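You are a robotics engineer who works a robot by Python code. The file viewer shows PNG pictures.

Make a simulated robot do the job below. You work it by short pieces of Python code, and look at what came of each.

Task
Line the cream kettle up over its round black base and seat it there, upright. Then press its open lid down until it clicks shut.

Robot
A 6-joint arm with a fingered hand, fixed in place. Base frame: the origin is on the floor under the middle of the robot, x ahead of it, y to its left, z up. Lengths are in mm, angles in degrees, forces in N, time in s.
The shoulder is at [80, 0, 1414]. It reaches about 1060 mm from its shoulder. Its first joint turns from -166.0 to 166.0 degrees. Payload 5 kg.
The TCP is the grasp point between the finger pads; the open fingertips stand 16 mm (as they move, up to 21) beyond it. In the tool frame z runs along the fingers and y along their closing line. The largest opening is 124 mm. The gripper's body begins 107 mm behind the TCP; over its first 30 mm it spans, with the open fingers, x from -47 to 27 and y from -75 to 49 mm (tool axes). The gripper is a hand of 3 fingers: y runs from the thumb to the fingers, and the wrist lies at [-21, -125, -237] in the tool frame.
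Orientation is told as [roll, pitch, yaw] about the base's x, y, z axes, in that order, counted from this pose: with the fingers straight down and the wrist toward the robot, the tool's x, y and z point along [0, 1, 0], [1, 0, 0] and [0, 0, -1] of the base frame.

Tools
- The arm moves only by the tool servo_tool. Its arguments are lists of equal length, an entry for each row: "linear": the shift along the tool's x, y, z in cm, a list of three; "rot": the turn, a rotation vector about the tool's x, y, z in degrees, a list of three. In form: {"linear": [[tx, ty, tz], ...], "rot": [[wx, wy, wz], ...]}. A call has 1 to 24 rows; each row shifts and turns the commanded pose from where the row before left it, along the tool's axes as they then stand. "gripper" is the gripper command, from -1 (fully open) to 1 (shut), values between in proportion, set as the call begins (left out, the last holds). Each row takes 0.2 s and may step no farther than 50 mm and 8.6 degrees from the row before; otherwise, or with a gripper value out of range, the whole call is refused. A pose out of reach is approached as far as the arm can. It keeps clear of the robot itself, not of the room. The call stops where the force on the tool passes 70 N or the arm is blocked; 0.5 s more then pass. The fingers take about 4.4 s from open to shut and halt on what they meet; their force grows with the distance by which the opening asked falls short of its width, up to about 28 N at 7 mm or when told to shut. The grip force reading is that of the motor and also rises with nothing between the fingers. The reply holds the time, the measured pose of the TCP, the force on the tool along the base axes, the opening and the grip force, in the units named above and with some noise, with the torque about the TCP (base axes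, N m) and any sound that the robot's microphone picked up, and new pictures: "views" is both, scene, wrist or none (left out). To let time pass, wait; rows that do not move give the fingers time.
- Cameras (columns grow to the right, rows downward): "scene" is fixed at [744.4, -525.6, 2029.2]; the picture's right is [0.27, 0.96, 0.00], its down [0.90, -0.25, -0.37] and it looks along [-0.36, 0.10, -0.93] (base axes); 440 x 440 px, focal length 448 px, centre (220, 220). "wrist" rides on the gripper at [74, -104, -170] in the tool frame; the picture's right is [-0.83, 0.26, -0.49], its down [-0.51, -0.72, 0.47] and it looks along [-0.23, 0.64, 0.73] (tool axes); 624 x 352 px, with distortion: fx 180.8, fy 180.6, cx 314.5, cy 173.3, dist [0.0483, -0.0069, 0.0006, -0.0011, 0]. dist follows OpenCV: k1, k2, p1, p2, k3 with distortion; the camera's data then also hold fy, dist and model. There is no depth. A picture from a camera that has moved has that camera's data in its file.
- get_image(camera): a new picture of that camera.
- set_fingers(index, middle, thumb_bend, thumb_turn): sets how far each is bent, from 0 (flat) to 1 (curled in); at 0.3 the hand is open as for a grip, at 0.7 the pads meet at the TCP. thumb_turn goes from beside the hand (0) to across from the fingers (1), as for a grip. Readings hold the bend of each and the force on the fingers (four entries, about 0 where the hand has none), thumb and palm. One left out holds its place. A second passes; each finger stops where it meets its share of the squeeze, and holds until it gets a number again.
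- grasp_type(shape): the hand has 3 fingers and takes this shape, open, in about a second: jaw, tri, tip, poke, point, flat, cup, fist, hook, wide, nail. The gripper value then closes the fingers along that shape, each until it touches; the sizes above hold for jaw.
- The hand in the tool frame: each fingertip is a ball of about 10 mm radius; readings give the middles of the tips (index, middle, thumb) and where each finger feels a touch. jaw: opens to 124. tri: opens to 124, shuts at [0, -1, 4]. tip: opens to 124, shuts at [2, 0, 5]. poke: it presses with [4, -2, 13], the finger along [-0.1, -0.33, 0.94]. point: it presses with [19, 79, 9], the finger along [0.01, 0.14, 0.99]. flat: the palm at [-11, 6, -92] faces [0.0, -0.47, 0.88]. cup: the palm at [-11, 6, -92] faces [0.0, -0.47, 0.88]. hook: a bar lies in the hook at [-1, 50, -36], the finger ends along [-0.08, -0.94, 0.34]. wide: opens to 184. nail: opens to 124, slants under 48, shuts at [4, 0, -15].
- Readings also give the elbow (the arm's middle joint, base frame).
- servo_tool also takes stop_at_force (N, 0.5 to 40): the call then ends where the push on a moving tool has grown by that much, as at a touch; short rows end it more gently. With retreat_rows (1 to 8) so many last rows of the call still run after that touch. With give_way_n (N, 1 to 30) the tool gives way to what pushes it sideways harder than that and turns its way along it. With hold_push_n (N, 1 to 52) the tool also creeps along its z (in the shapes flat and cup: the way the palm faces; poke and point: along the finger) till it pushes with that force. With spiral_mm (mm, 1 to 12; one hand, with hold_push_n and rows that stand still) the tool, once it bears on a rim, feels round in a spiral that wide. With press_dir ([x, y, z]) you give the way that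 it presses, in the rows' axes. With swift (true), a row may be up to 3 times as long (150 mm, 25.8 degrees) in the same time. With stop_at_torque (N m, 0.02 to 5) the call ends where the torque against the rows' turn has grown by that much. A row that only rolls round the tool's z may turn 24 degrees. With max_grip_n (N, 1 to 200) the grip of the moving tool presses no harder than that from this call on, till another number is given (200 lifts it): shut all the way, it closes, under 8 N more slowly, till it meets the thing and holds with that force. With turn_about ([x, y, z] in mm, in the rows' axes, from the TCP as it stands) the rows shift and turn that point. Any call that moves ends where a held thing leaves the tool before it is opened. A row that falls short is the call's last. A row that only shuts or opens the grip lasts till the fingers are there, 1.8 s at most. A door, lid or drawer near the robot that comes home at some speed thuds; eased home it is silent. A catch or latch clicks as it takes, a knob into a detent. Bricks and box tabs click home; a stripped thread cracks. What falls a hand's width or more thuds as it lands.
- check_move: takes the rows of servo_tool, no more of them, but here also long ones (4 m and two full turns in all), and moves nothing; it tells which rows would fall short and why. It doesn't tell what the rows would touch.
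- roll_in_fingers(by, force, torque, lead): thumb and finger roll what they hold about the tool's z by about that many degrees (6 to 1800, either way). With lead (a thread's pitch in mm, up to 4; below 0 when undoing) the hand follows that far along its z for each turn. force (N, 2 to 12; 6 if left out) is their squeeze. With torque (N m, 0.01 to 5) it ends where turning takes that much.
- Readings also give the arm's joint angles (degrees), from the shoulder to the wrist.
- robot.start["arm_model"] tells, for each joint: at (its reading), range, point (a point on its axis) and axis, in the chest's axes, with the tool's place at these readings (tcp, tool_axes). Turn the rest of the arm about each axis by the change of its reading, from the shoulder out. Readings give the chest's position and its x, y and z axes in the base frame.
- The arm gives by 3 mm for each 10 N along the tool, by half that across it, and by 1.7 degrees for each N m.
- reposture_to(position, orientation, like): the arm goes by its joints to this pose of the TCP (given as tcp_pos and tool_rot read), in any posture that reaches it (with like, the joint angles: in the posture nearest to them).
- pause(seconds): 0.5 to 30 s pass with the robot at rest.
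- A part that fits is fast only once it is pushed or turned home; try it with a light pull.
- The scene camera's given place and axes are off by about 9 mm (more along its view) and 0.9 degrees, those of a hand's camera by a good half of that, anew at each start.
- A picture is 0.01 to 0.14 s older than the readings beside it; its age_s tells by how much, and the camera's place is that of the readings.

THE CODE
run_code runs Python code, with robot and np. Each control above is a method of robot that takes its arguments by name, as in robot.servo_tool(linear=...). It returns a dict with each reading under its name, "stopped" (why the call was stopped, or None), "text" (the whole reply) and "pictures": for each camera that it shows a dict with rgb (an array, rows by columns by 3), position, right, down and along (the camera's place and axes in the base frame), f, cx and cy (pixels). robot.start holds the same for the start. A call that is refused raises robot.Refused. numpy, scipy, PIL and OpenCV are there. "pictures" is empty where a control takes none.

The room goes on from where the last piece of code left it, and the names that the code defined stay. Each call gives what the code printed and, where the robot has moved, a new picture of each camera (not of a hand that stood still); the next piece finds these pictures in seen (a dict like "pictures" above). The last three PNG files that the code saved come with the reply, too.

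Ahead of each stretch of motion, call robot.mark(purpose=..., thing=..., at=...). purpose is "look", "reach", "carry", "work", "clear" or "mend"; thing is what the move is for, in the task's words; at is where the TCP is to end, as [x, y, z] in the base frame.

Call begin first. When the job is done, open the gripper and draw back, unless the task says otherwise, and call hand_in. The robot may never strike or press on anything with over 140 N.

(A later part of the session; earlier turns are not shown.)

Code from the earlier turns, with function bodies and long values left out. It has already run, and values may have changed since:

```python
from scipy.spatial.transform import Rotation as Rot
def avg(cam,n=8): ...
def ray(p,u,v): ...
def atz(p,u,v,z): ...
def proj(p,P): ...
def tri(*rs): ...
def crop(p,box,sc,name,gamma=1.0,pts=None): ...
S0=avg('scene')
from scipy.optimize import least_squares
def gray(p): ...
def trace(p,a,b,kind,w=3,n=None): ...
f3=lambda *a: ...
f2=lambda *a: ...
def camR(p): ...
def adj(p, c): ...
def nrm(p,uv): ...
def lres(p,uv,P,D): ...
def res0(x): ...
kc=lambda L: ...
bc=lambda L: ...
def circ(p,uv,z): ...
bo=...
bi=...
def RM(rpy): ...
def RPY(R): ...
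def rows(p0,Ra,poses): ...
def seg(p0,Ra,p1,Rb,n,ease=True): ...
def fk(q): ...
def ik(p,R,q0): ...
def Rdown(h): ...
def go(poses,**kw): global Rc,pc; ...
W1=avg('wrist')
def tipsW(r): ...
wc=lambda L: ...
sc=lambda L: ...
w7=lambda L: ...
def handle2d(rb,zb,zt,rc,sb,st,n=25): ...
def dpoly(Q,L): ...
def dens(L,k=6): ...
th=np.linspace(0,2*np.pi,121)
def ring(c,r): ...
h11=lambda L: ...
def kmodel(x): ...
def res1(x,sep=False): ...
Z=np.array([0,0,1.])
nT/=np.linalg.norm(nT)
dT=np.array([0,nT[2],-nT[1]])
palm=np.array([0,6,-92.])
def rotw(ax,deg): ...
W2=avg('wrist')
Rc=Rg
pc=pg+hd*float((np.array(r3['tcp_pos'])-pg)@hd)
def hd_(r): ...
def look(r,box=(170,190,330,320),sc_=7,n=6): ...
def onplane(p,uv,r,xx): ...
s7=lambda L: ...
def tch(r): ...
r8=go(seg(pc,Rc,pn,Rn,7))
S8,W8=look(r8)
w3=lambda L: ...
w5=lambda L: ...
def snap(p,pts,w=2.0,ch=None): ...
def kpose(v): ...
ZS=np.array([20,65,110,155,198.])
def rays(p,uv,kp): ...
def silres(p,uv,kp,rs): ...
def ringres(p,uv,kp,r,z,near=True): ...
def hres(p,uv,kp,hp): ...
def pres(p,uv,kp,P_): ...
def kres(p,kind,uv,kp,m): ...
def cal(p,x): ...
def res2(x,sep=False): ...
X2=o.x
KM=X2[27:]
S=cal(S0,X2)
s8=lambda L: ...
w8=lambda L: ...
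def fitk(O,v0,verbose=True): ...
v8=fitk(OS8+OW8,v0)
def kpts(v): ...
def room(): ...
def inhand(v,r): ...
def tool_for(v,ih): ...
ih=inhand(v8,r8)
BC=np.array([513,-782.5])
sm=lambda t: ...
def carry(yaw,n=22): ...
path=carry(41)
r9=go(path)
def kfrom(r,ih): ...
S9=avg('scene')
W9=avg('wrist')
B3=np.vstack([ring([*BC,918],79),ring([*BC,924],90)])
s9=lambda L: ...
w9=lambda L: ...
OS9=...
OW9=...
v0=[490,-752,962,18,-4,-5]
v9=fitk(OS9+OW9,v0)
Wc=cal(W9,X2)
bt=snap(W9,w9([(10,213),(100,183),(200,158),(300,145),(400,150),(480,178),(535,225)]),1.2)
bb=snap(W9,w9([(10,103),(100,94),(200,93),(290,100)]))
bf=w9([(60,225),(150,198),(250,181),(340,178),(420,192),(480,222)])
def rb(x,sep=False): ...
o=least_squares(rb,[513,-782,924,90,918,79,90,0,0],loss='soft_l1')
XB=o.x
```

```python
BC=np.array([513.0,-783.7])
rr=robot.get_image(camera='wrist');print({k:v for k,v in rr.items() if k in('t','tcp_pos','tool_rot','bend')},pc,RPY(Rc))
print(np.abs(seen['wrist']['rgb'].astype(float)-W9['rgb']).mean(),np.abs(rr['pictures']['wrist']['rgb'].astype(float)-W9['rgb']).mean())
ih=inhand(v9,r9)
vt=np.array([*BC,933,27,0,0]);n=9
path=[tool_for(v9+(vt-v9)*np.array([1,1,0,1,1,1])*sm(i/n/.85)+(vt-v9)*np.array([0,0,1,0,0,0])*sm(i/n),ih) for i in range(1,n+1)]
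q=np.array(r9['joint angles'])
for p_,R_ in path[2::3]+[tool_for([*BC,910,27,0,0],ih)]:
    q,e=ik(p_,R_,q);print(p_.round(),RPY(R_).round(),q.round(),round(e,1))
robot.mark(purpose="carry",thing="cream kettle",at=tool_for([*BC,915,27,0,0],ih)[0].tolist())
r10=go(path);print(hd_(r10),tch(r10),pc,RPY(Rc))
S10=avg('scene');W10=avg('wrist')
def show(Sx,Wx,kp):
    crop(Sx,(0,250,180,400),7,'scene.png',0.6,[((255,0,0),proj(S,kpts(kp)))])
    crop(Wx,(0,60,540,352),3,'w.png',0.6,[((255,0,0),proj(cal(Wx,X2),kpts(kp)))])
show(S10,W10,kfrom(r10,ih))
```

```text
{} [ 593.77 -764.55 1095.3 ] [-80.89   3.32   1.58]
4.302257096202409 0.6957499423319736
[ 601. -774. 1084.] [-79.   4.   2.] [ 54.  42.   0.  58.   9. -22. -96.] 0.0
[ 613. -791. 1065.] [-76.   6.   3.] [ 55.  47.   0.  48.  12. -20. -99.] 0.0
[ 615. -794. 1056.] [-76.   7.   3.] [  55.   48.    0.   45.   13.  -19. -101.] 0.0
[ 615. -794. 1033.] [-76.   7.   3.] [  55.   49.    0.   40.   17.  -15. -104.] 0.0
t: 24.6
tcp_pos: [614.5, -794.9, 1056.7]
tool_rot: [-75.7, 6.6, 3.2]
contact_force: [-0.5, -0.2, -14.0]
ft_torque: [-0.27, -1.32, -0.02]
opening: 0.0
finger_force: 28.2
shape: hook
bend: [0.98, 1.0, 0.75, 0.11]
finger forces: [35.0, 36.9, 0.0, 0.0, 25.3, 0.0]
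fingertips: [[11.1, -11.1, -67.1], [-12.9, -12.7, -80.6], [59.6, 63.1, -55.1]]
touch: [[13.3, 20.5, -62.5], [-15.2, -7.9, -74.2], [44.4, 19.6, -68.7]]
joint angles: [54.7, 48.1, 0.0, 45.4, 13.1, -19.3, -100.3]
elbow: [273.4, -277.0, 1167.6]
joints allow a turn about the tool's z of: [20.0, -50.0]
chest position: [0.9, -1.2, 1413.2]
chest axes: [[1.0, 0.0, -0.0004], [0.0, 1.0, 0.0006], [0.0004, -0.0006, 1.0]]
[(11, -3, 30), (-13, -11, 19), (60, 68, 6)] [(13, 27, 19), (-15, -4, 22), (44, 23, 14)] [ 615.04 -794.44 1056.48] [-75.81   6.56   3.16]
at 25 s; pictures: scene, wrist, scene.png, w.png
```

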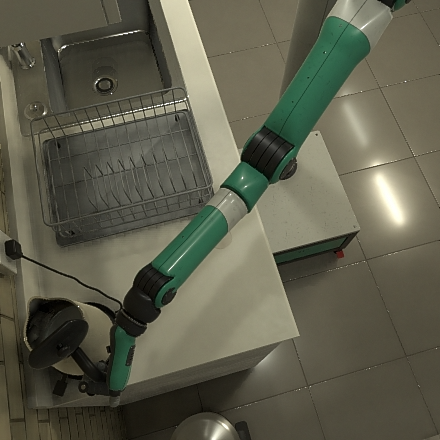

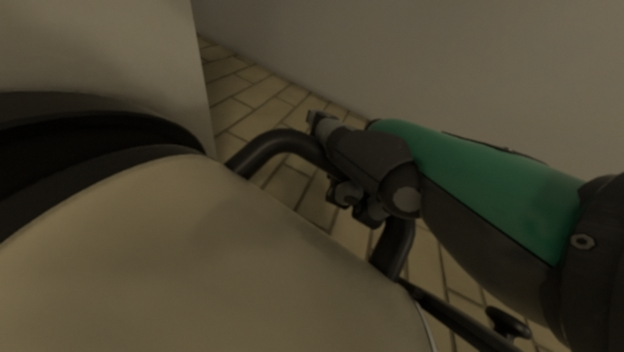

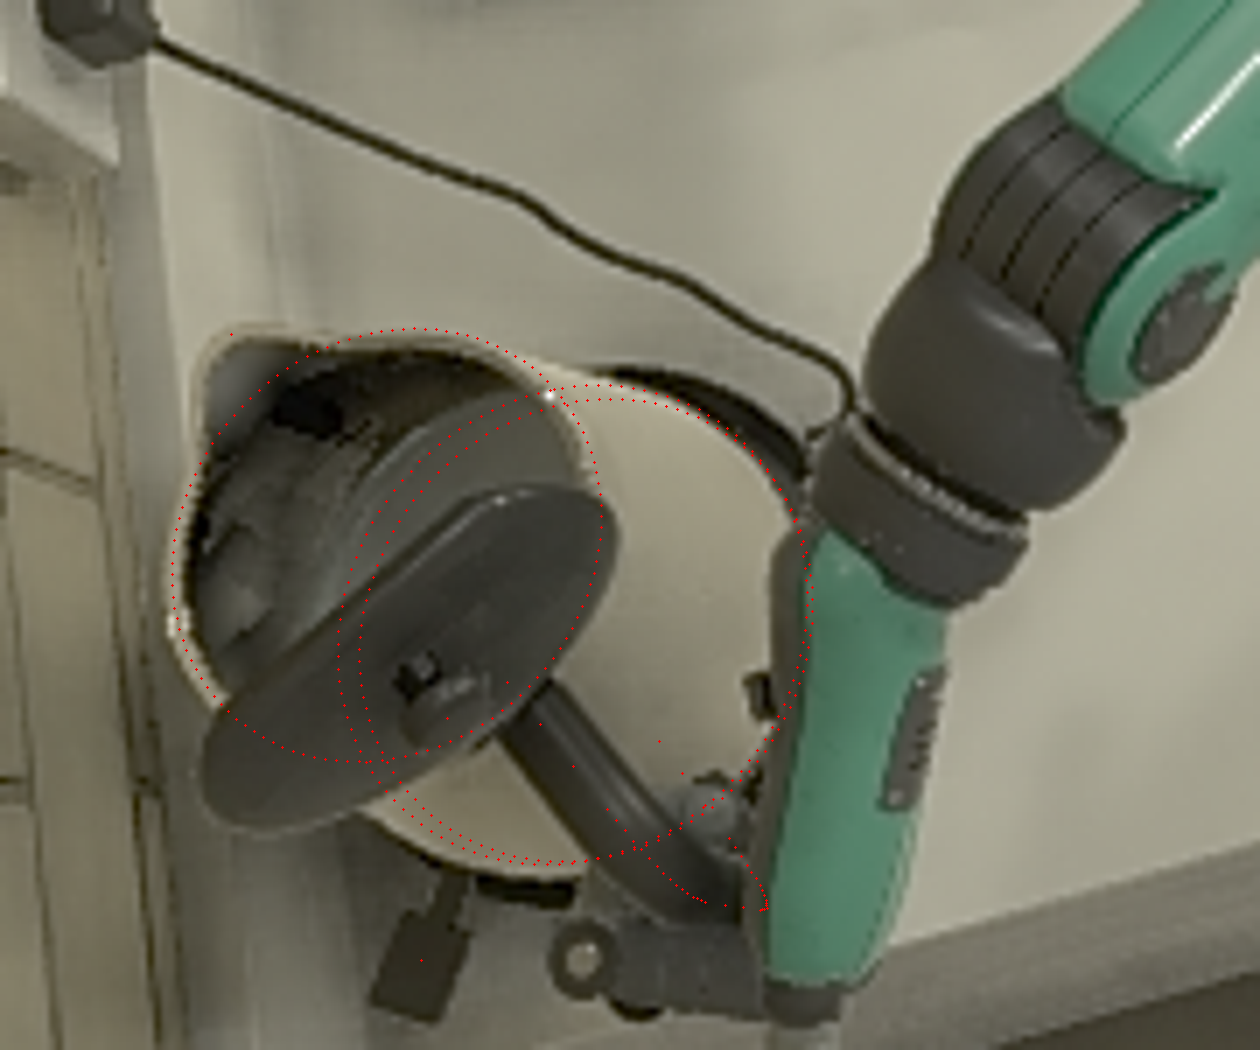

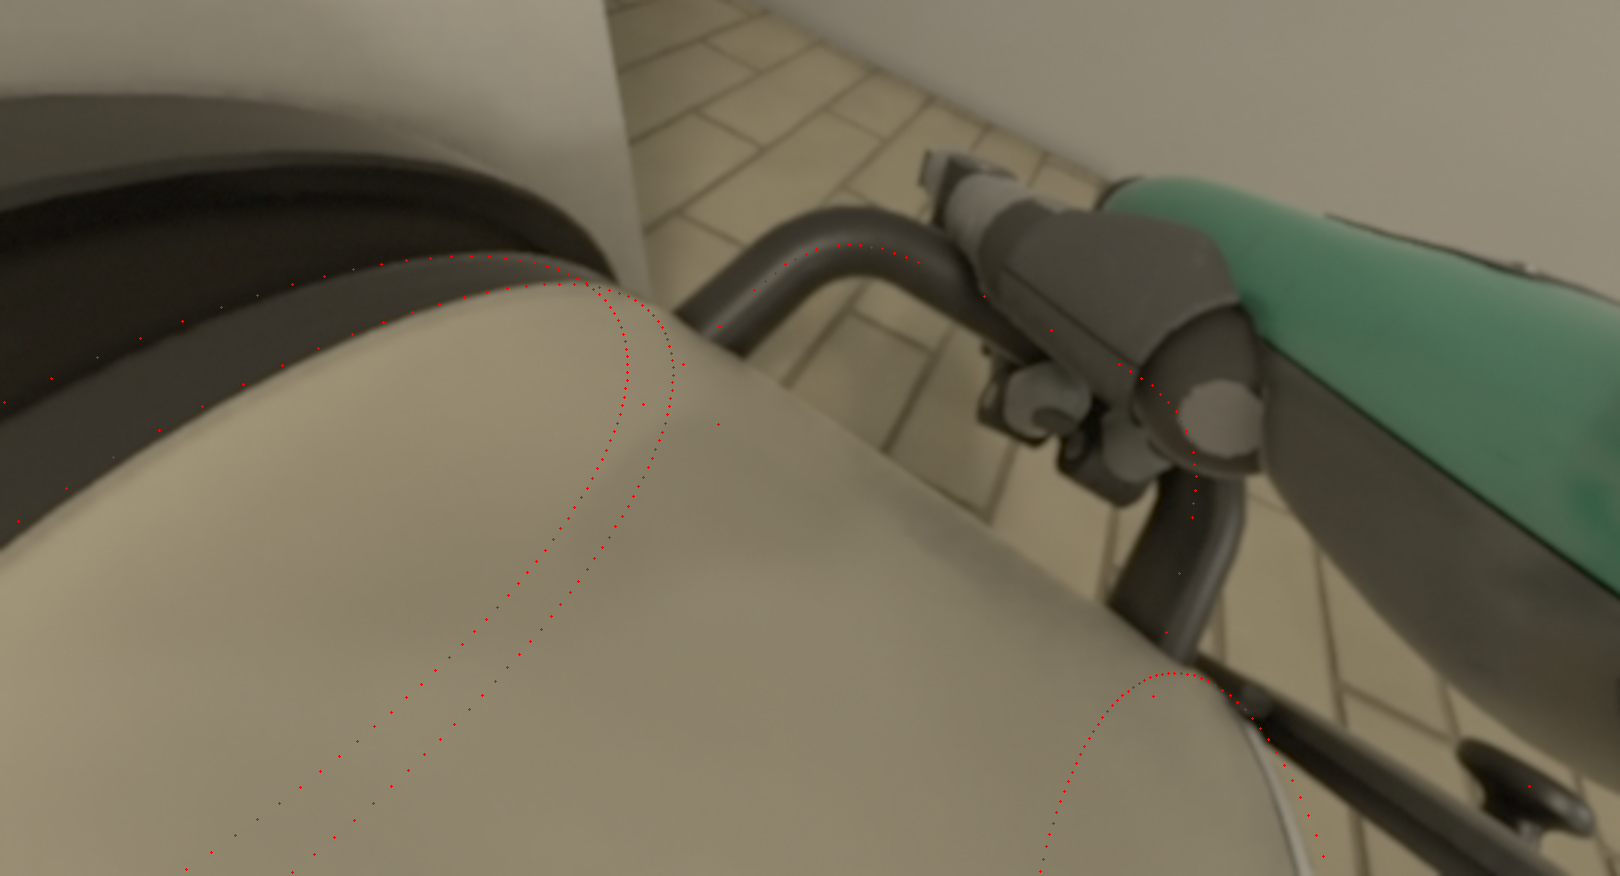

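```python
OS10=[(S10,'rim',s9([(420,330),(480,343),(530,372),(580,435)])),(S10,'rim',s9([(180,510),(167,570),(172,640),(200,700)])),
(S10,'sil',snap(S10,s9([(385,822),(430,852),(490,874),(560,877)]),1)),(S10,'sil',snap(S10,s9([(630,381),(690,400),(750,445),(790,500)]),1)),
(S10,'handle',s9([(528,710),(570,762),(620,822),(660,868)])),(S10,'knob',s9((447,712))),(S10,'lever',s9((420,966))),(S10,'spout',s9((215,337)))]
OW10=[(W10,'cream',snap(W10,w9([(550,282),(460,298),(370,331),(280,374),(190,424),(100,481),(20,538)]))),(W10,'foot',snap(W10,w9([(490,251),(410,260),(330,279),(240,311),(150,350),(60,395),(15,419)]))),
(W10,'sil',snap(W10,w9([(780,385),(870,444),(970,511),(1080,586)]))),(W10,'rim',w9([(1262,735),(1290,795),(1313,860)])),(W10,'knob',w9((1525,787))),
(W10,'handle',w9([(712,330),(750,290),(800,252),(855,241),(910,257),(960,288),(1160,620),(1192,550)]))]
vs=fitk(OS10,vt);vw=fitk(OW10,vt);v10=fitk(OS10+OW10,vt)
W10c=cal(W10,X2)
bt2=w9([(10,190),(100,173),(200,159),(300,152),(400,155),(480,173),(560,212),(605,265)]);bb2=snap(W10,w9([(10,99),(100,95),(200,95),(280,102)]));bf2=w9([(30,243),(150,215),(250,202),(340,199),(420,206),(490,226)])
def rb2(x):
    c=x[:2];return np.r_[dpoly(bt2,proj(W10c,ring([*c,x[2]],90)))/.5,dpoly(bf2,proj(W10c,ring([*c,x[3]],79.4)))/1,dpoly(bb2,proj(W10c,ring([*c,900],90.6)))/1]
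o=least_squares(rb2,[513,-783,922,915],loss='soft_l1');print(o.x,o.fun)
crop(W10,(0,60,300,260),5,'w.png',0.45,[((255,0,0),proj(W10c,kpts(v10))),((0,0,255),proj(W10c,np.vstack([ring([*BC,922],90),ring([*BC,915],79.4)])))])
```

```text
[ 515.77 -784.29  941.52   28.38   -0.16   -0.36] rms 1.07 sd [0.9  1.09 3.53 0.33 0.2  0.25]
[ 515.62 -786.68  932.2    28.57   -0.02   -0.49] rms 1.47 sd [0.44 0.58 0.19 0.42 0.25 0.14]
[ 515.23 -786.46  932.34   28.45    0.02   -0.44] rms 1.52 sd [0.3  0.33 0.14 0.27 0.14 0.09]
[ 512.01 -783.59  919.4   914.9 ] [-0.56 -0.75 -0.16  0.9   2.39  1.09 -0.18 -1.53  0.24  0.32 -0.1  -0.46 -0.68 -1.27  0.25 -0.02 -0.    0.41]
at 25 s; pictures: w.png
```

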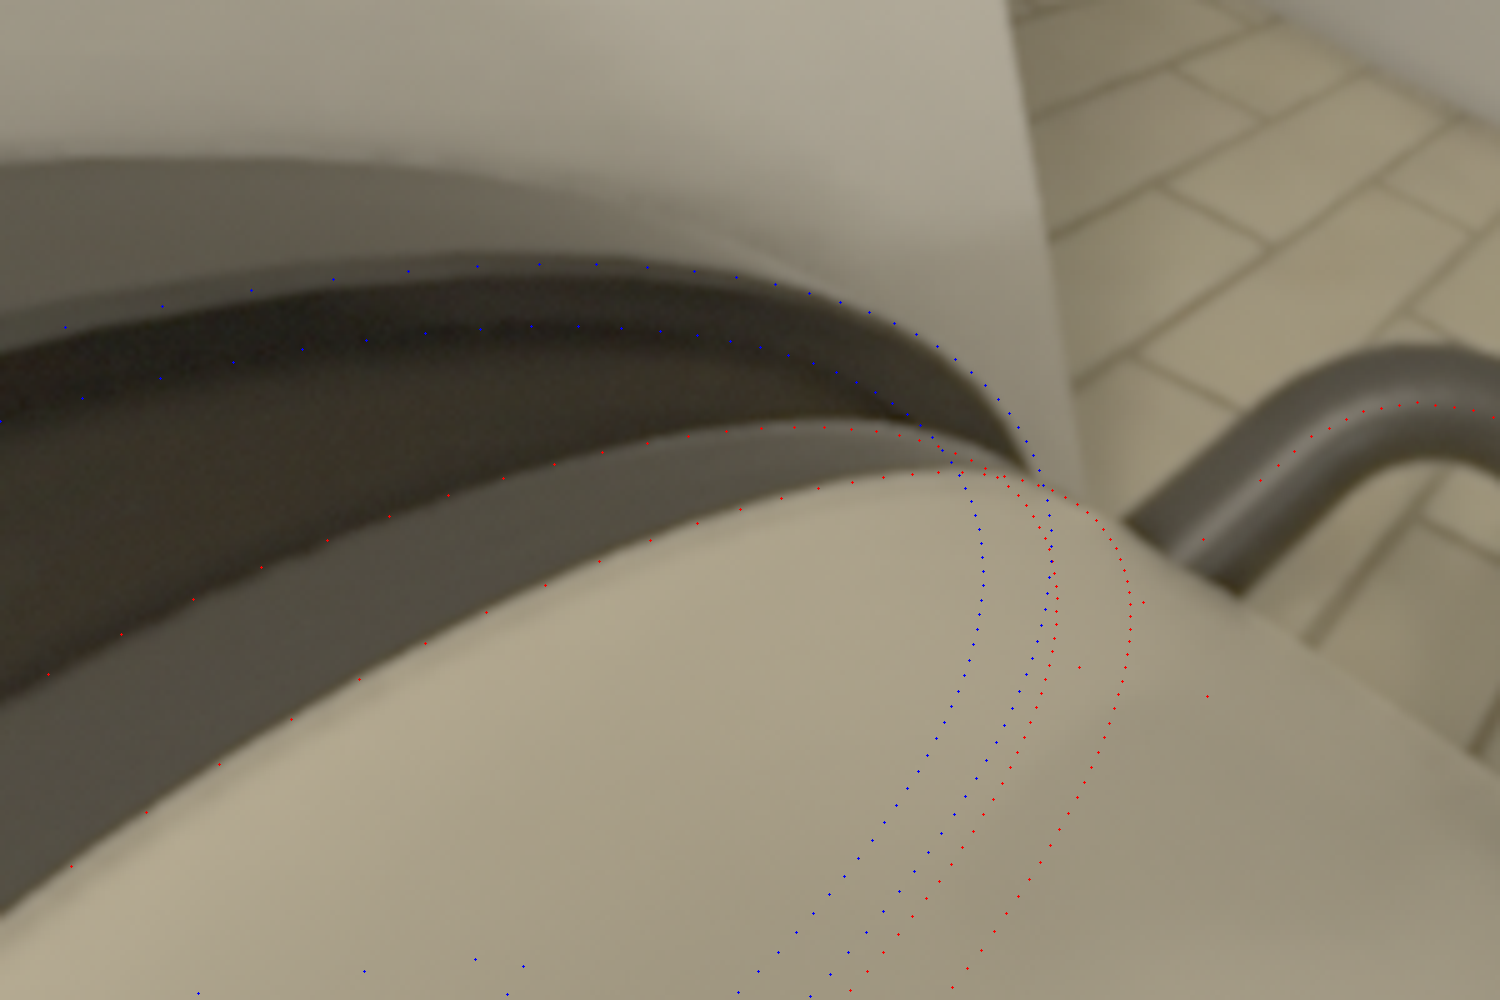

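```python
BC=np.array([512.6,-783.5]);ih=inhand(v10,r10)
path=[tool_for([*(v10[:2]+(BC-v10[:2])*a),z,28.4,0,v10[5]*(1-a)],ih) for a,z in((.5,929.5),(1,926),(1,922),(1,919),(1,916),(1,914),(1,912),(1,910),(1,908))]
r11=go(path,stop_at_force=11);print(hd_(r11),tch(r11),kfrom(r11,ih)[0])
S11=avg('scene');W11=avg('wrist');show(S11,W11,kfrom(r11,ih))
```

```text
t: 27.3
tcp_pos: [613.3, -789.9, 1036.1]
tool_rot: [-75.1, 7.5, 3.0]
contact_force: [-0.2, -0.8, -8.9]
ft_torque: [-0.1, -1.19, 0.01]
opening: 0.0
finger_force: 27.9
shape: hook
bend: [0.98, 1.0, 0.75, 0.11]
finger forces: [33.9, 34.4, 0.1, 0.0, 21.6, 0.0]
fingertips: [[11.1, -11.1, -67.1], [-12.9, -12.7, -80.6], [61.2, 62.2, -55.4]]
touch: [[13.9, 19.7, -62.4], [-15.3, -8.5, -75.2], [43.9, 18.4, -68.7]]
joint angles: [54.4, 47.9, 0.0, 43.5, 12.0, -18.0, -99.6]
elbow: [272.0, -272.8, 1165.9]
joints allow a turn about the tool's z of: [10.0, -50.0]
chest position: [0.7, -1.0, 1413.2]
chest axes: [[1.0, 0.0, -0.0002], [0.0, 1.0, 0.0004], [0.0002, -0.0004, 1.0]]
stopped in row 9: the force on the tool changed by as much as was asked; the commanded pose now lies on the row's line, as far along as the tool got
[(11, -3, 30), (-13, -11, 19), (61, 67, 6)] [(14, 26, 20), (-15, -5, 22), (44, 22, 15)] [ 512.07 -779.8   913.46]
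at 27 s; pictures: scene, wrist, scene.png, w.png
```

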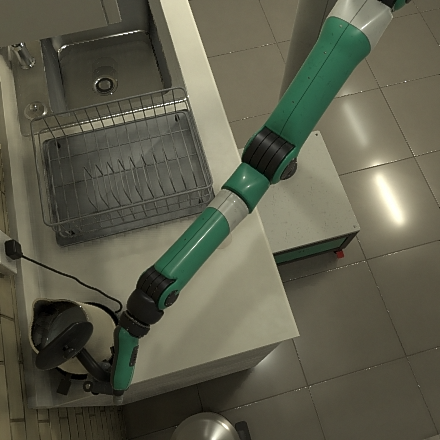

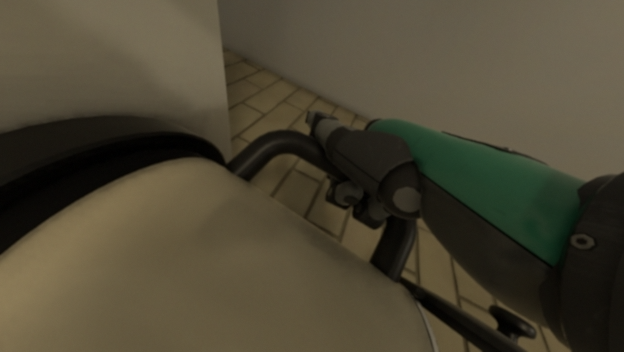

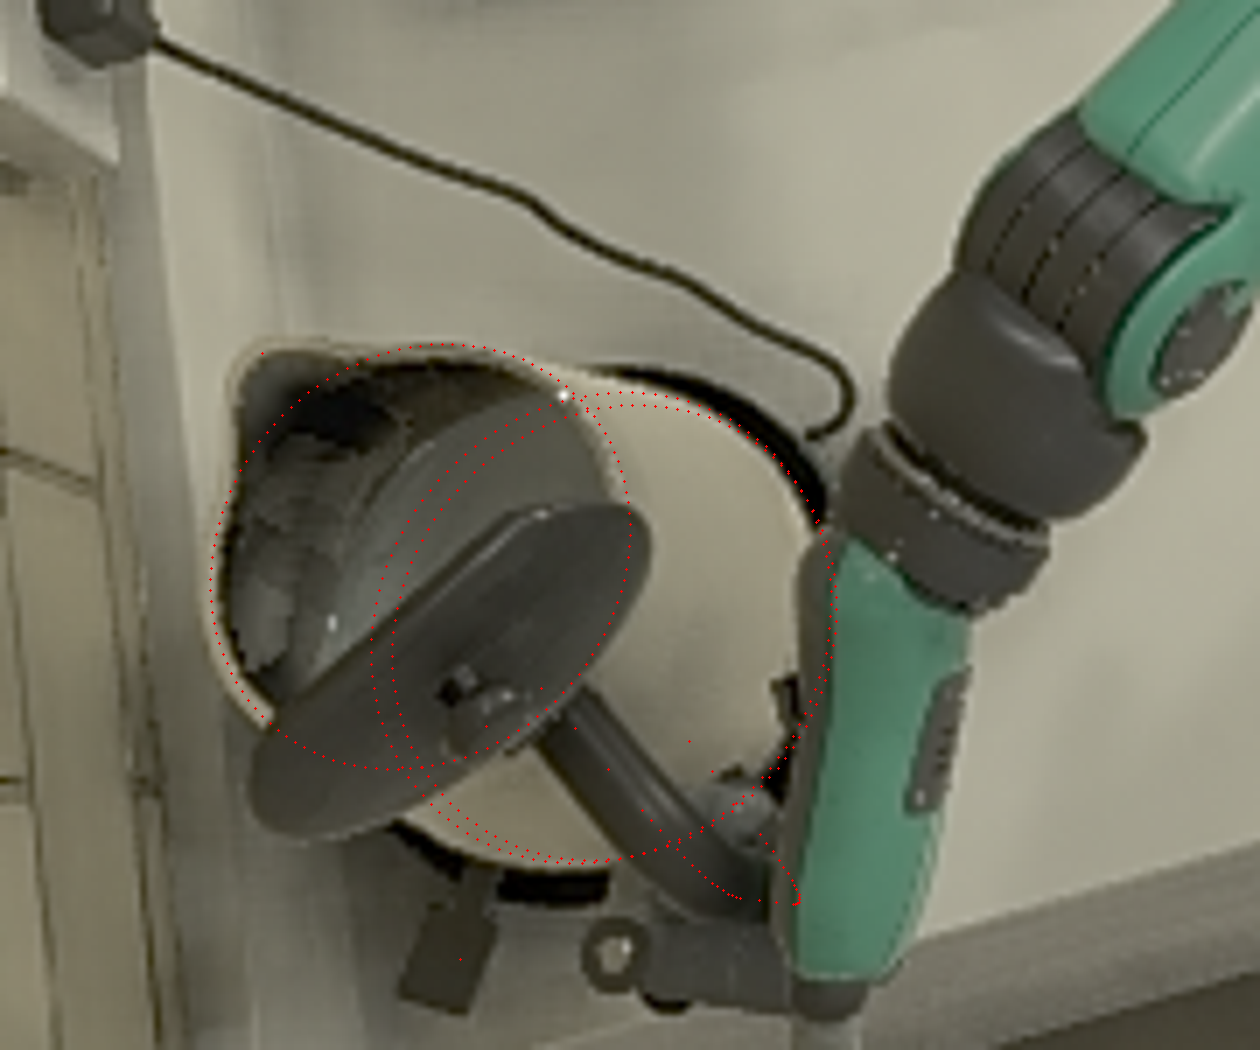

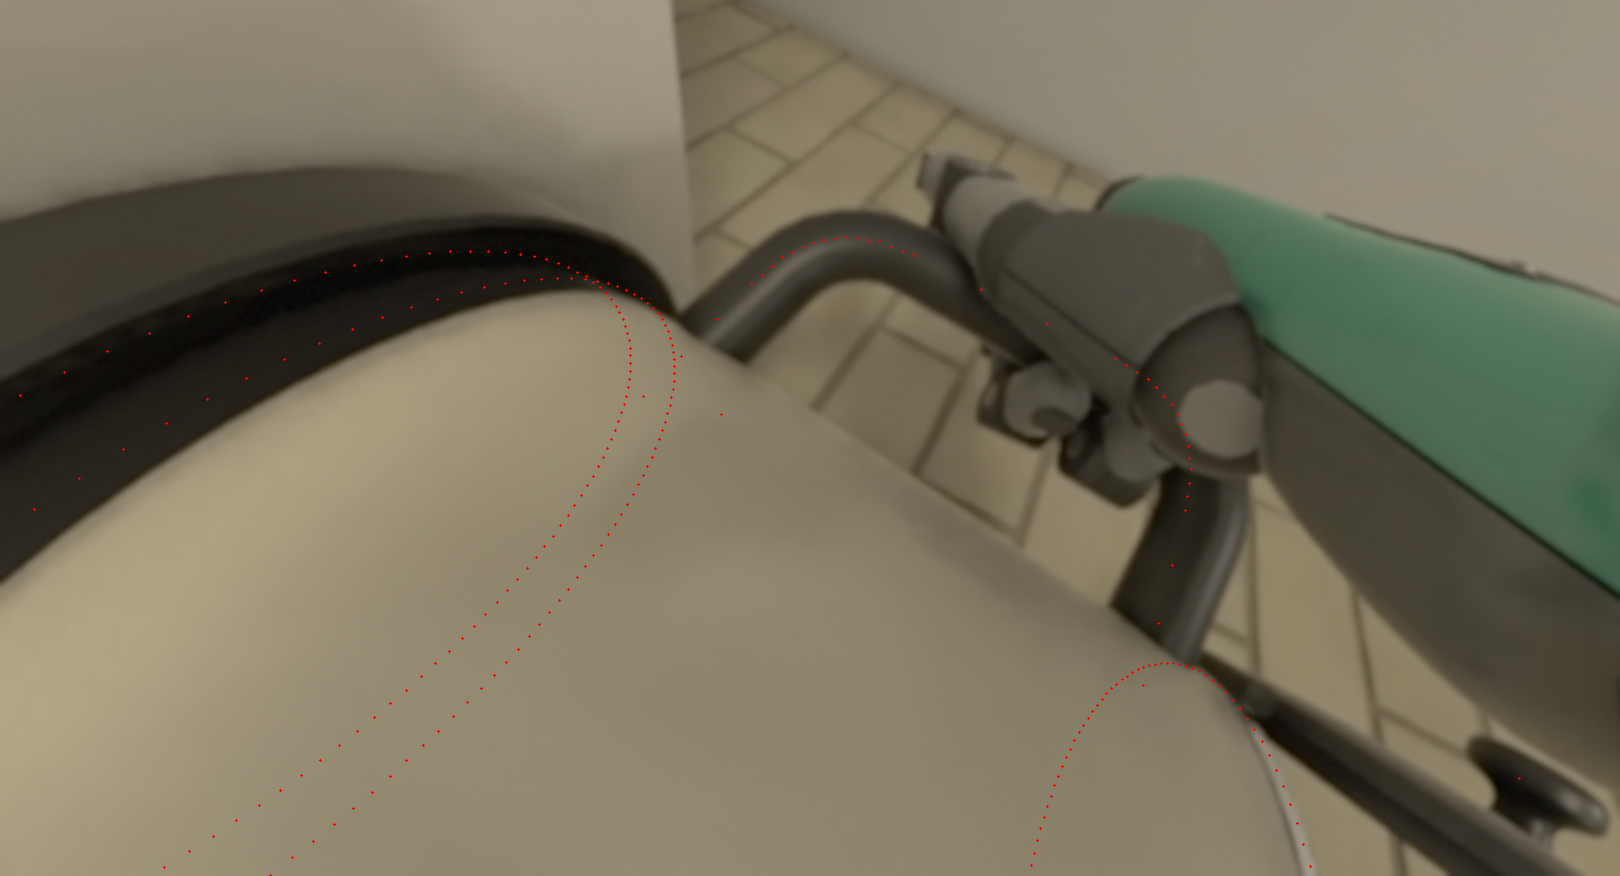

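```python
OS11=[(S11,'rim',s9([(440,343),(500,353),(550,380),(600,437)])),(S11,'rim',s9([(222,510),(207,580),(215,650),(245,710)])),
(S11,'sil',snap(S11,s9([(415,820),(455,848),(520,870),(590,871)]),1)),(S11,'sil',snap(S11,s9([(640,381),(700,400),(760,440),(805,497)]),1)),
(S11,'handle',s9([(565,717),(605,767),(655,827),(695,873)])),(S11,'knob',s9((490,720))),(S11,'lever',s9((448,960))),(S11,'spout',s9((250,353)))]
OW11=[(W11,'cream',snap(W11,w9([(560,291),(470,307),(370,348),(280,393),(190,447),(100,508),(20,568)]))),
(W11,'sil',snap(W11,w9([(780,385),(870,444),(970,511),(1080,586)]))),(W11,'rim',w9([(1264,735),(1293,795),(1317,860)])),(W11,'knob',w9((1538,784))),
(W11,'handle',w9([(716,335),(755,293),(803,256),(858,245),(910,260),(960,291),(1165,620),(1196,550)]))]
vt=[*BC,915,28,0,0]
vs=fitk(OS11,vt);vw=fitk(OW11,vt);v11=fitk(OS11+OW11,vt)
crop(W11,(0,80,300,280),5,'w.png',0.4)
```

```text
[ 512.31 -783.67  917.35   28.72   -0.46    0.56] rms 1.2 sd [1.02 1.22 4.16 0.36 0.19 0.27]
[ 512.08 -783.54  916.47   29.06   -0.43    0.56] rms 1.52 sd [0.45 0.58 0.21 0.35 0.24 0.13]
[ 512.27 -783.63  916.44   28.85   -0.46    0.5 ] rms 1.39 sd [0.31 0.35 0.15 0.25 0.14 0.09]
at 27 s; pictures: w.png
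```

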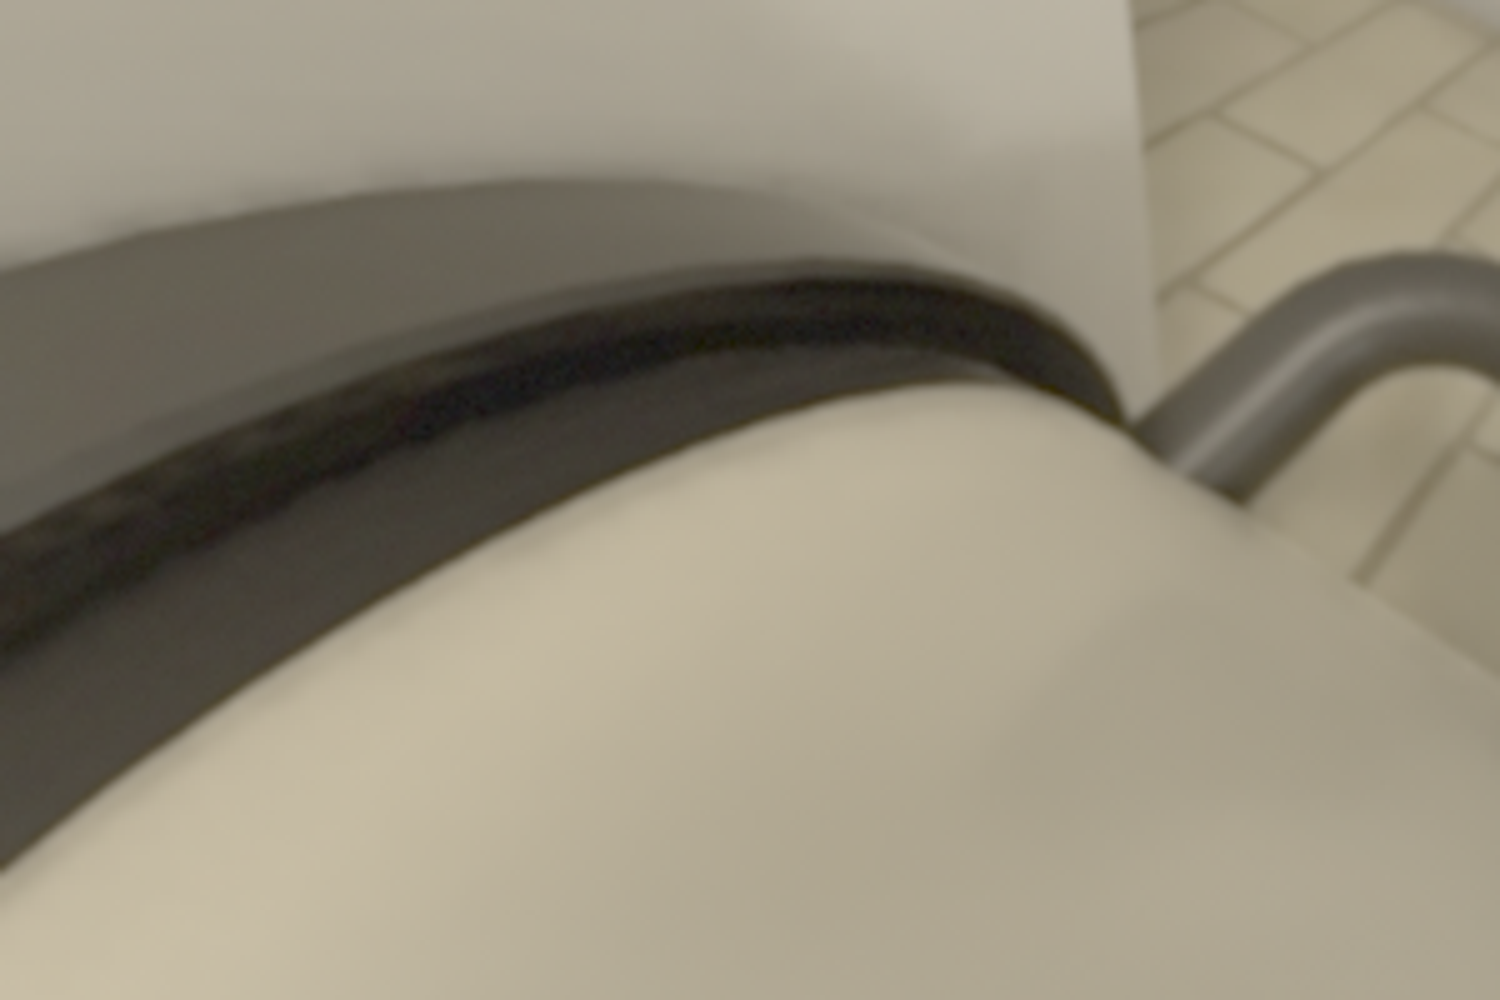

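```python
pc,Rc=np.array(r11['tcp_pos']),path[-1][1]; pc[:2]=path[-1][0][:2]
robot.mark(purpose="clear",thing="cream kettle",at=pc.tolist())
r12=go([(pc,Rc)],gripper=-1.0);print(hd_(r12),tch(r12),pc,RPY(Rc))
S12=avg('scene');W12=avg('wrist');show(S12,W12,v11)
```

```text
t: 28.9
tcp_pos: [613.4, -788.8, 1038.3]
tool_rot: [-75.1, 7.2, 2.8]
contact_force: [1.4, 2.9, 1.4]
mean force: [0.81, 0.99, -2.38]
ft_torque: [0.13, -0.1, -0.12]
opening: 40.0
finger_force: 0.0
shape: hook
bend: [0.59, 0.52, 0.76, 0.13]
finger forces: [0.1, 0.1, 0.0, 0.1, 3.0, 0.0]
fingertips: [[12.2, 40.6, -20.0], [-14.3, 45.8, -13.0], [61.5, 59.3, -51.5]]
touch: [-, -, [49.8, 24.4, -60.1]]
joint angles: [54.4, 47.8, 0.0, 43.7, 11.1, -18.2, -98.3]
elbow: [275.9, -271.1, 1163.4]
joints allow a turn about the tool's z of: [10.0, -50.0]
chest position: [0.2, -0.2, 1413.6]
chest axes: [[1.0, 0.0, 0.0], [0.0, 1.0, 0.0], [0.0, 0.0, 1.0]]
[(12, 64, 47), (-14, 72, 51), (62, 66, 11)] [None, None, (50, 31, 19)] [ 612.82 -791.99 1036.1 ] [-75.69   7.04   3.15]
at 29 s; pictures: scene, wrist, scene.png, w.png
```

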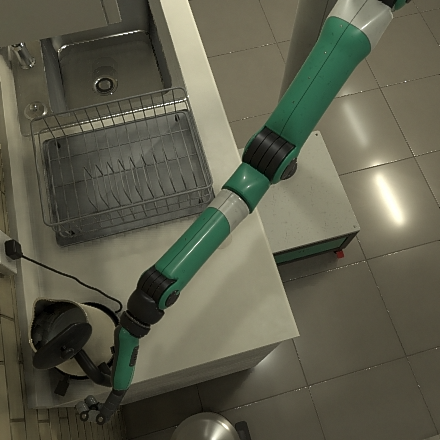

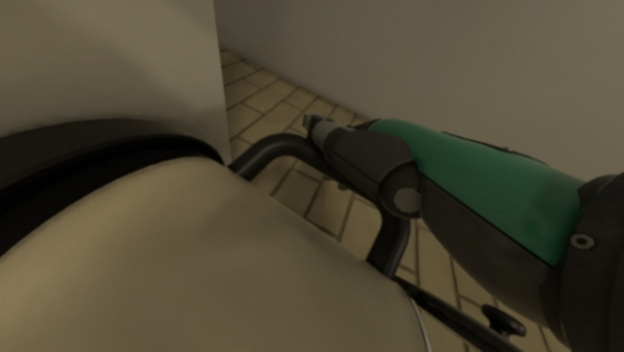

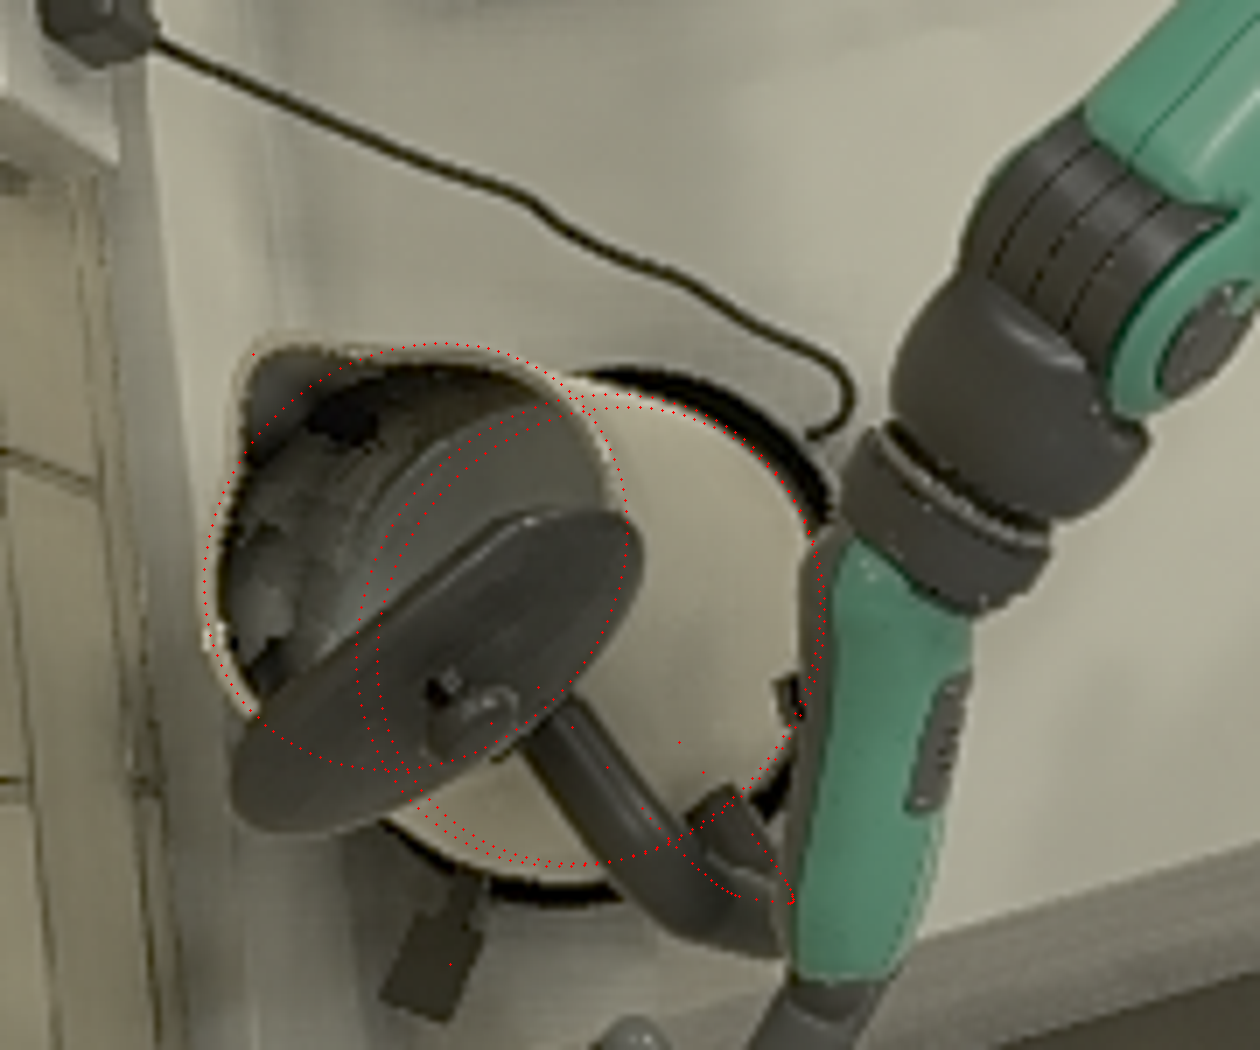

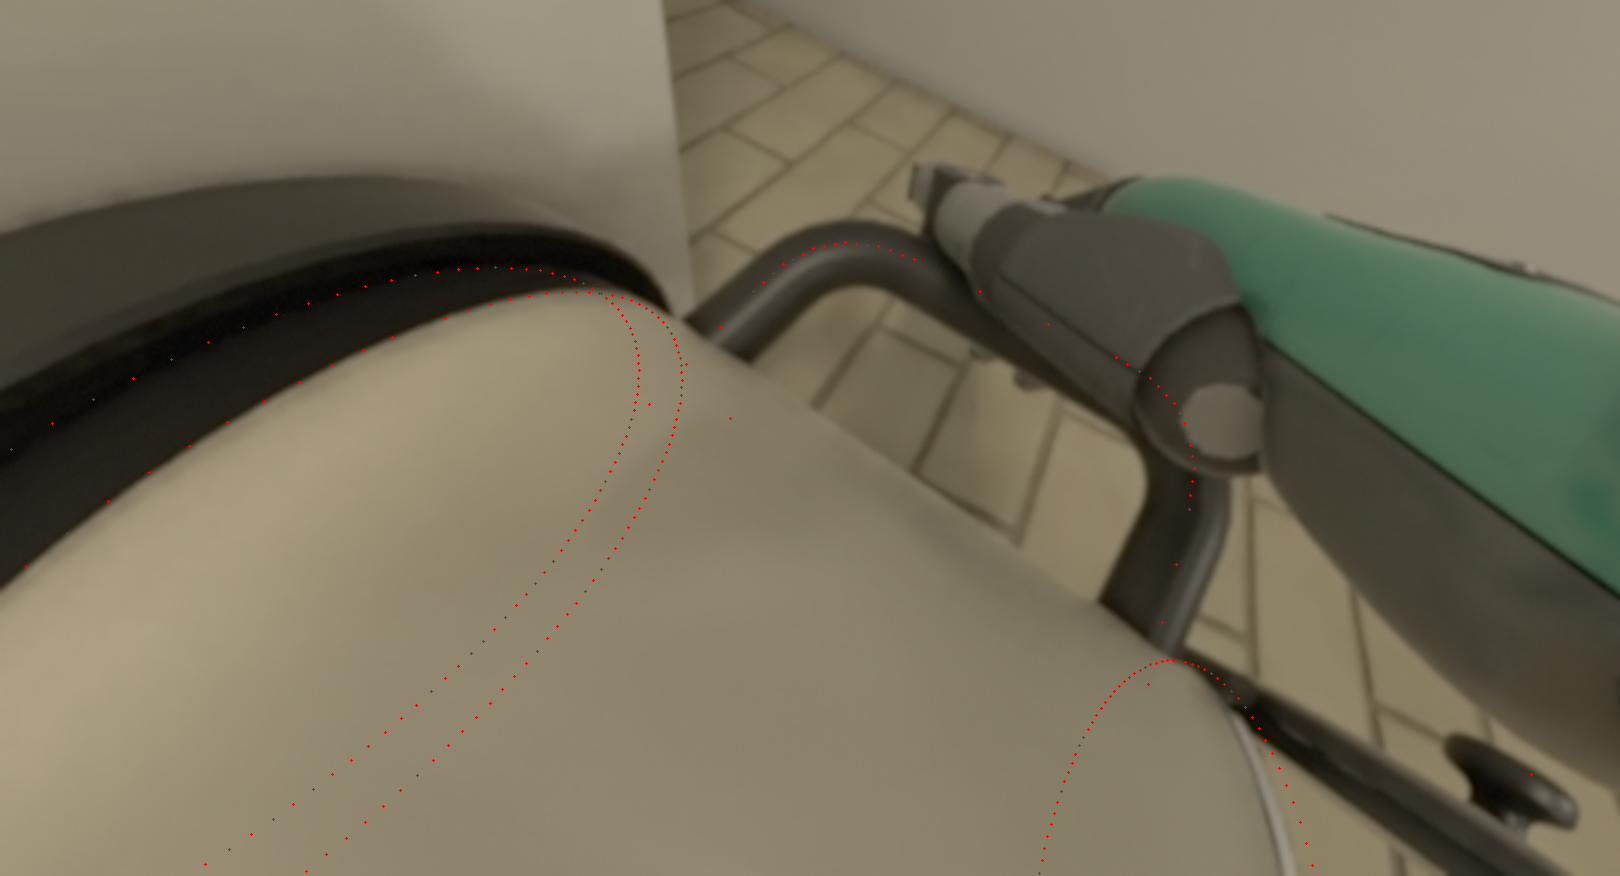

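```python
OS12=[(S12,'rim',s9([(440,347),(500,357),(550,383),(600,440)])),(S12,'rim',s9([(220,510),(204,580),(210,650),(238,705)])),
(S12,'sil',snap(S12,s9([(405,825),(450,858),(520,881),(590,882)]),1)),(S12,'sil',snap(S12,s9([(640,388),(700,407),(760,447),(805,508)]),1)),
(S12,'handle',s9([(552,722),(590,775),(635,835),(675,885)])),(S12,'knob',s9((472,724))),(S12,'lever',s9((431,967))),(S12,'spout',s9((255,350)))]
OW12=[(W12,'cream',snap(W12,w9([(560,290),(470,310),(370,351),(280,398),(190,451),(100,513),(20,573)]))),
(W12,'sil',snap(W12,w9([(780,383),(870,442),(970,509),(1070,578)]))),(W12,'rim',w9([(1246,735),(1273,795),(1293,860)])),(W12,'knob',w9((1511,781))),
(W12,'handle',w9([(720,338),(758,298),(803,262),(855,253),(905,268),(955,299),(1148,620),(1180,550)]))]
v12=fitk(OS12+OW12,v11)
kA=kpose([*X2[20:24],0,0]);kB=kpose([X2[24],X2[25],X2[22],X2[26],0,0]);k12=kpose(v12)
w2c=lambda L:np.array(L)/4+[179.5,59.5]
LO=[(W2,kA,w2c([(1150,1015),(1185,1080),(1190,1125),(1160,1140),(1080,1110),(980,1035),(900,950),(850,880),(850,712)])),
(S0,kA,kc([(648,152),(668,200),(600,550),(560,597)])),(S12,k12,s9([(560,508),(620,515),(643,555),(625,625),(400,805),(300,833),(245,815),(232,780),(260,720)])),
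(S8,kpose(v8),s8([(640,105),(675,135),(680,200),(470,518),(420,480),(410,400),(430,335)]))]
def lidring(l):
    a=np.radians(l[2]);u=np.array([-np.cos(a),0,np.sin(a)]);return np.array([l[0],0,l[1]])+l[3]*(np.cos(th)[:,None]*u+np.sin(th)[:,None]*[0,1,0])
o=least_squares(lambda l:np.concatenate([dpoly(uv,proj(cal(p,X2),k[0]+lidring(l)@k[1].T)) for p,k,uv in LO]),[45,265,80,60],loss='soft_l1');print(o.x,o.fun);LID=o.x
def kray(p,uv,k):
    o_,D=rays(cal(p,X2),uv,k);return o_,D[0]/np.linalg.norm(D[0])
print('pin end',tri(kray(W8,w8((1191,531)),kpose(v8)),kray(W9,w9((1264,703)),kpose(v9)),kray(W2,w2c((818,823)),kA),kray(W1,w7((940,905)),kA)))
def inplane(p,uv,k):
    o_,d=kray(p,uv,k);return o_-d*o_[1]/d[1]
print('stem base',inplane(W2,w2c((1018,862)),kA),inplane(S0,kc((630,370)),kA),'top',inplane(S0,kc((648,155)),kA),'knob ends',inplane(W8,w8((1358,547)),kpose(v8)),inplane(W8,w8((1450,610)),kpose(v8)),'dome',[inplane(W8,w8(u),kpose(v8)).round() for u in((1200,490),(1280,540),(1365,605),(1460,690),(1520,750))])
for z in(900,1000): print('wall',atz(S,29,407,z),atz(S,51,400,z))
```

```text
[ 515.3  -785.93  914.46   26.63   -0.42   -0.69] rms 1.57 sd [0.31 0.33 0.15 0.23 0.14 0.09]
[ 53.63 259.49  83.    59.77] [ 0.81 -0.63 -1.23  0.39  0.15 -0.74 -0.63  0.17  0.55 -0.   -0.35 -0.89  0.79 -0.13  0.92  0.77 -1.02 -0.67 -0.1   1.    0.3   0.37  0.29  0.36 -0.21  0.12
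  0.99 -1.09 -1.2 ]
pin end (array([ 61.35,  12.04, 200.62]), [np.float64(0.15288648715925332), np.float64(0.3110257587074047), np.float64(1.0826412080436445), np.float64(0.9248033068384808)])
stem base [ 63.    0.  273.5] [ 59.99   0.   272.46] top [ 58.22   0.   410.34] knob ends [ 77.79   0.   260.26] [ 73.7    0.   296.03] dome [array([ 71.,   0., 206.]), array([ 68.,   0., 237.]), array([ 63.,   0., 270.]), array([ 53.,   0., 310.]), array([ 45.,   0., 336.])]
wall [ 626.17 -937.49  900.  ] [ 624.44 -886.46  900.  ]
wall [ 634.51 -899.32 1000.  ] [ 632.93 -852.83 1000.  ]
at 29 s; pictures: none, as the robot has not moved
```

```python
kc0,kR=kpose([514.5,-785,915,26.6,0,0]);hd=kR[:,0];lat=kR[:,1]
HG=np.array([61,0,200.5])
def lidpt(ang,sA,hA):
    a=np.radians(ang);return kc0+kR@(HG+sA*np.array([-np.cos(a),0,np.sin(a)])+hA*np.array([np.sin(a),0,np.cos(a)]))
a=np.radians(83);dk=np.array([KM[16],0,KM[17]])-HG;sK=dk@[-np.cos(a),0,np.sin(a)];hK=dk@[np.sin(a),0,np.cos(a)];print(sK,hK,lidpt(83,sK,hK),k12[0]+k12[1]@[KM[16],0,KM[17]])
fT=np.array([-.1,-.33,.94]);fT/=np.linalg.norm(fT);tipT=np.array([4,-2,13])-10*fT
def Rpoke(roll):
    e2=np.array([0,1,0])-fT[1]*fT;e2/=np.linalg.norm(e2);A=np.stack([np.cross(e2,fT),e2,fT],1)
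    f=-Z*np.cos(np.radians(roll))-hd*np.sin(np.radians(roll));B=np.stack([np.cross(-lat,f),-lat,f],1);return B@A.T
def pokepose(ang,gap=0,roll=None):
    R=Rpoke(ang*55/83 if roll is None else roll);return lidpt(ang,sK,hK+4.5+10+gap)-R@tipT,R
def dh(x,d,h): return palm+[x,0,0]+d*dT+h*nT
HP=[(dh(x,d,-14),14) for x in(-23,0,15) for d in(-60,-30,0,30)]+[(dh(x,d,h),12) for x in(-15,11) for d,h in((60,-10),(86,0),(90,35),(70,49))]+[(dh(*t),12) for t in((12,-50,0),(28,-25,3),(43,1,5),(52,19,7),(60,37,8),(61,66,11))]+[(np.array([74,-104,-170.]),30),(np.array([-21,-80,-177.]),45),(np.array([-21,-125,-237.]),55)]
HC=np.array([h[0] for h in HP]);HR=np.array([h[1] for h in HP])
hh=dens(handle2d(*KM[10:16],n=6),6);KH=kc0+np.c_[hh[:,0],0*hh[:,0],hh[:,1]]@kR.T
KB=kc0+np.vstack([ring([0,0,z],np.interp(z,ZS,KM[5:10])) for z in range(0,200,12)])
KL=np.array([lidpt(83,60+r_*np.cos(t),2)+lat*r_*np.sin(t) for r_ in(20,40,55) for t in th[::4]]+[lidpt(83,sK+8*np.cos(t),hK)+lat*8*np.sin(t) for t in th[::15]])
from scipy.spatial.distance import cdist
def clr(p,R):
    Q=p+HC@R.T;return [round((cdist(Q,K).min(1)-HR).min()-rr) for K,rr in((KH,12),(KB,0),(KL,7))]
pe,Re=pokepose(83,22);print(pe,RPY(Re))
p0=np.array(r12['tcp_pos']);pc=p0.copy();back=-(Rc@nT);back[2]=0;back/=np.linalg.norm(back)
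n=14;w=Rot.from_matrix(Rc.T@Re).as_rotvec();path=[]
c1=p0+back*55+[0,0,0];c2=pe+back*35+[0,0,-15]
for i in range(1,n+1):
    t=.5*i/n+.5*sm(i/n);path.append(((1-t)**3*p0+3*t*(1-t)**2*c1+3*t*t*(1-t)*c2+t**3*pe,Rc@Rot.from_rotvec(w*sm((t-.1)/.9)).as_matrix()))
arc=[pokepose(a_) for a_ in(83,60,40,20,0)]
q=np.array(r12['joint angles']);print(clr(p0,Rc))
for p_,R_ in path+arc:
    q,e=ik(p_,R_,q);print(p_.round(),RPY(R_).round(),q.round(),round(e,1),clr(p_,R_),(p_+HC@R_.T)[:,1].min().round())
print(robot.check_move(**rows(pc,Rc,path+arc))['text'])
```

```text
75.2896184527986 22.752802008355335 [ 581.03 -751.68 1193.  ] [ 578.46 -750.52 1192.99]
[ 611.49 -733.94 1203.25] [-50.46 -10.9  -47.44]
[0, 46, 45]
[ 616. -783. 1039.] [-76.   7.   3.] [ 54.  46.   0.  46.  11. -18. -99.] 0.0 [7, 52, 50] -768.0
[ 620. -775. 1042.] [-76.   7.   3.] [ 53.  45.  -0.  48.   9. -20. -96.] 0.0 [16, 61, 57] -760.0
[ 623. -766. 1049.] [-75.   7.   2.] [ 53.  44.   0.  52.   4. -22. -91.] 0.0 [18, 72, 63] -752.0
[ 626. -756. 1061.] [-75.   5.   0.] [ 51.  43.  -0.  55.  -4. -24. -80.] 0.0 [19, 83, 72] -745.0
[ 627. -747. 1076.] [-73.   3.  -4.] [ 49.  43.   0.  58. -15. -27. -67.] 0.0 [22, 90, 83] -739.0
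[ 628. -738. 1095.] [-70.  -0. -10.] [ 47.  44.   0.  60. -25. -32. -52.] 0.0 [28, 95, 84] -738.0
[ 628. -731. 1115.] [-67.  -3. -17.] [ 45.  46.   0.  60. -34. -39. -39.] 0.0 [39, 98, 83] -740.0
[ 626. -726. 1136.] [-63.  -6. -24.] [ 44.  49.   0.  59. -40. -45. -28.] 0.0 [53, 103, 71] -744.0
[ 624. -723. 1156.] [-60.  -8. -32.] [ 43.  52.   0.  57. -45. -51. -20.] 0.0 [68, 108, 61] -750.0
[ 622. -722. 1173.] [-56.  -9. -38.] [ 42.  56.   0.  54. -47. -56. -13.] 0.0 [82, 114, 55] -756.0
[ 619. -724. 1186.] [-53. -10. -43.] [ 42.  59.   0.  51. -49. -59.  -8.] 0.0 [92, 119, 51] -762.0
[ 616. -727. 1195.] [-52. -11. -46.] [ 42.  61.   0.  48. -50. -61.  -5.] 0.0 [100, 122, 49] -768.0
[ 613. -730. 1201.] [-51. -11. -47.] [ 42.  62.   0.  47. -50. -62.  -4.] 0.0 [105, 124, 48] -773.0
[ 611. -734. 1203.] [-50. -11. -47.] [ 42.  63.   0.  46. -50. -62.  -4.] 0.0 [107, 124, 48] -777.0
[ 592. -744. 1201.] [-50. -11. -47.] [ 44.  61.   0.  49. -48. -62.  -6.] 0.0 [100, 110, 32] -787.0
[ 561. -759. 1205.] [-35. -15. -51.] [ 50.  59.   0.  59. -32. -65.  -8.] 0.0 [107, 107, 0] -807.0
[ 535. -772. 1197.] [-22. -17. -55.] [ 55.  57.   0.  64. -18. -66.  -6.] 0.0 [103, 101, -14] -825.0
[ 512. -784. 1180.] [ -8. -19. -59.] [ 61.  55.   0.  66.  -5. -65.  -4.] 0.0 [96, 91, 6] -840.0
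[ 496. -792. 1155.] [  6. -19. -63.] [ 66.  53.   0.  65.   8. -62.  -1.] 0.0 [88, 65, -1] -855.0
every row is in reach
fingertips at the last pose, as now bent (base frame): [[518.0, -819.0, 1186.0], [499.0, -838.0, 1179.0], [561.0, -803.0, 1226.0]]
at 29 s; pictures: scene, wrist
```

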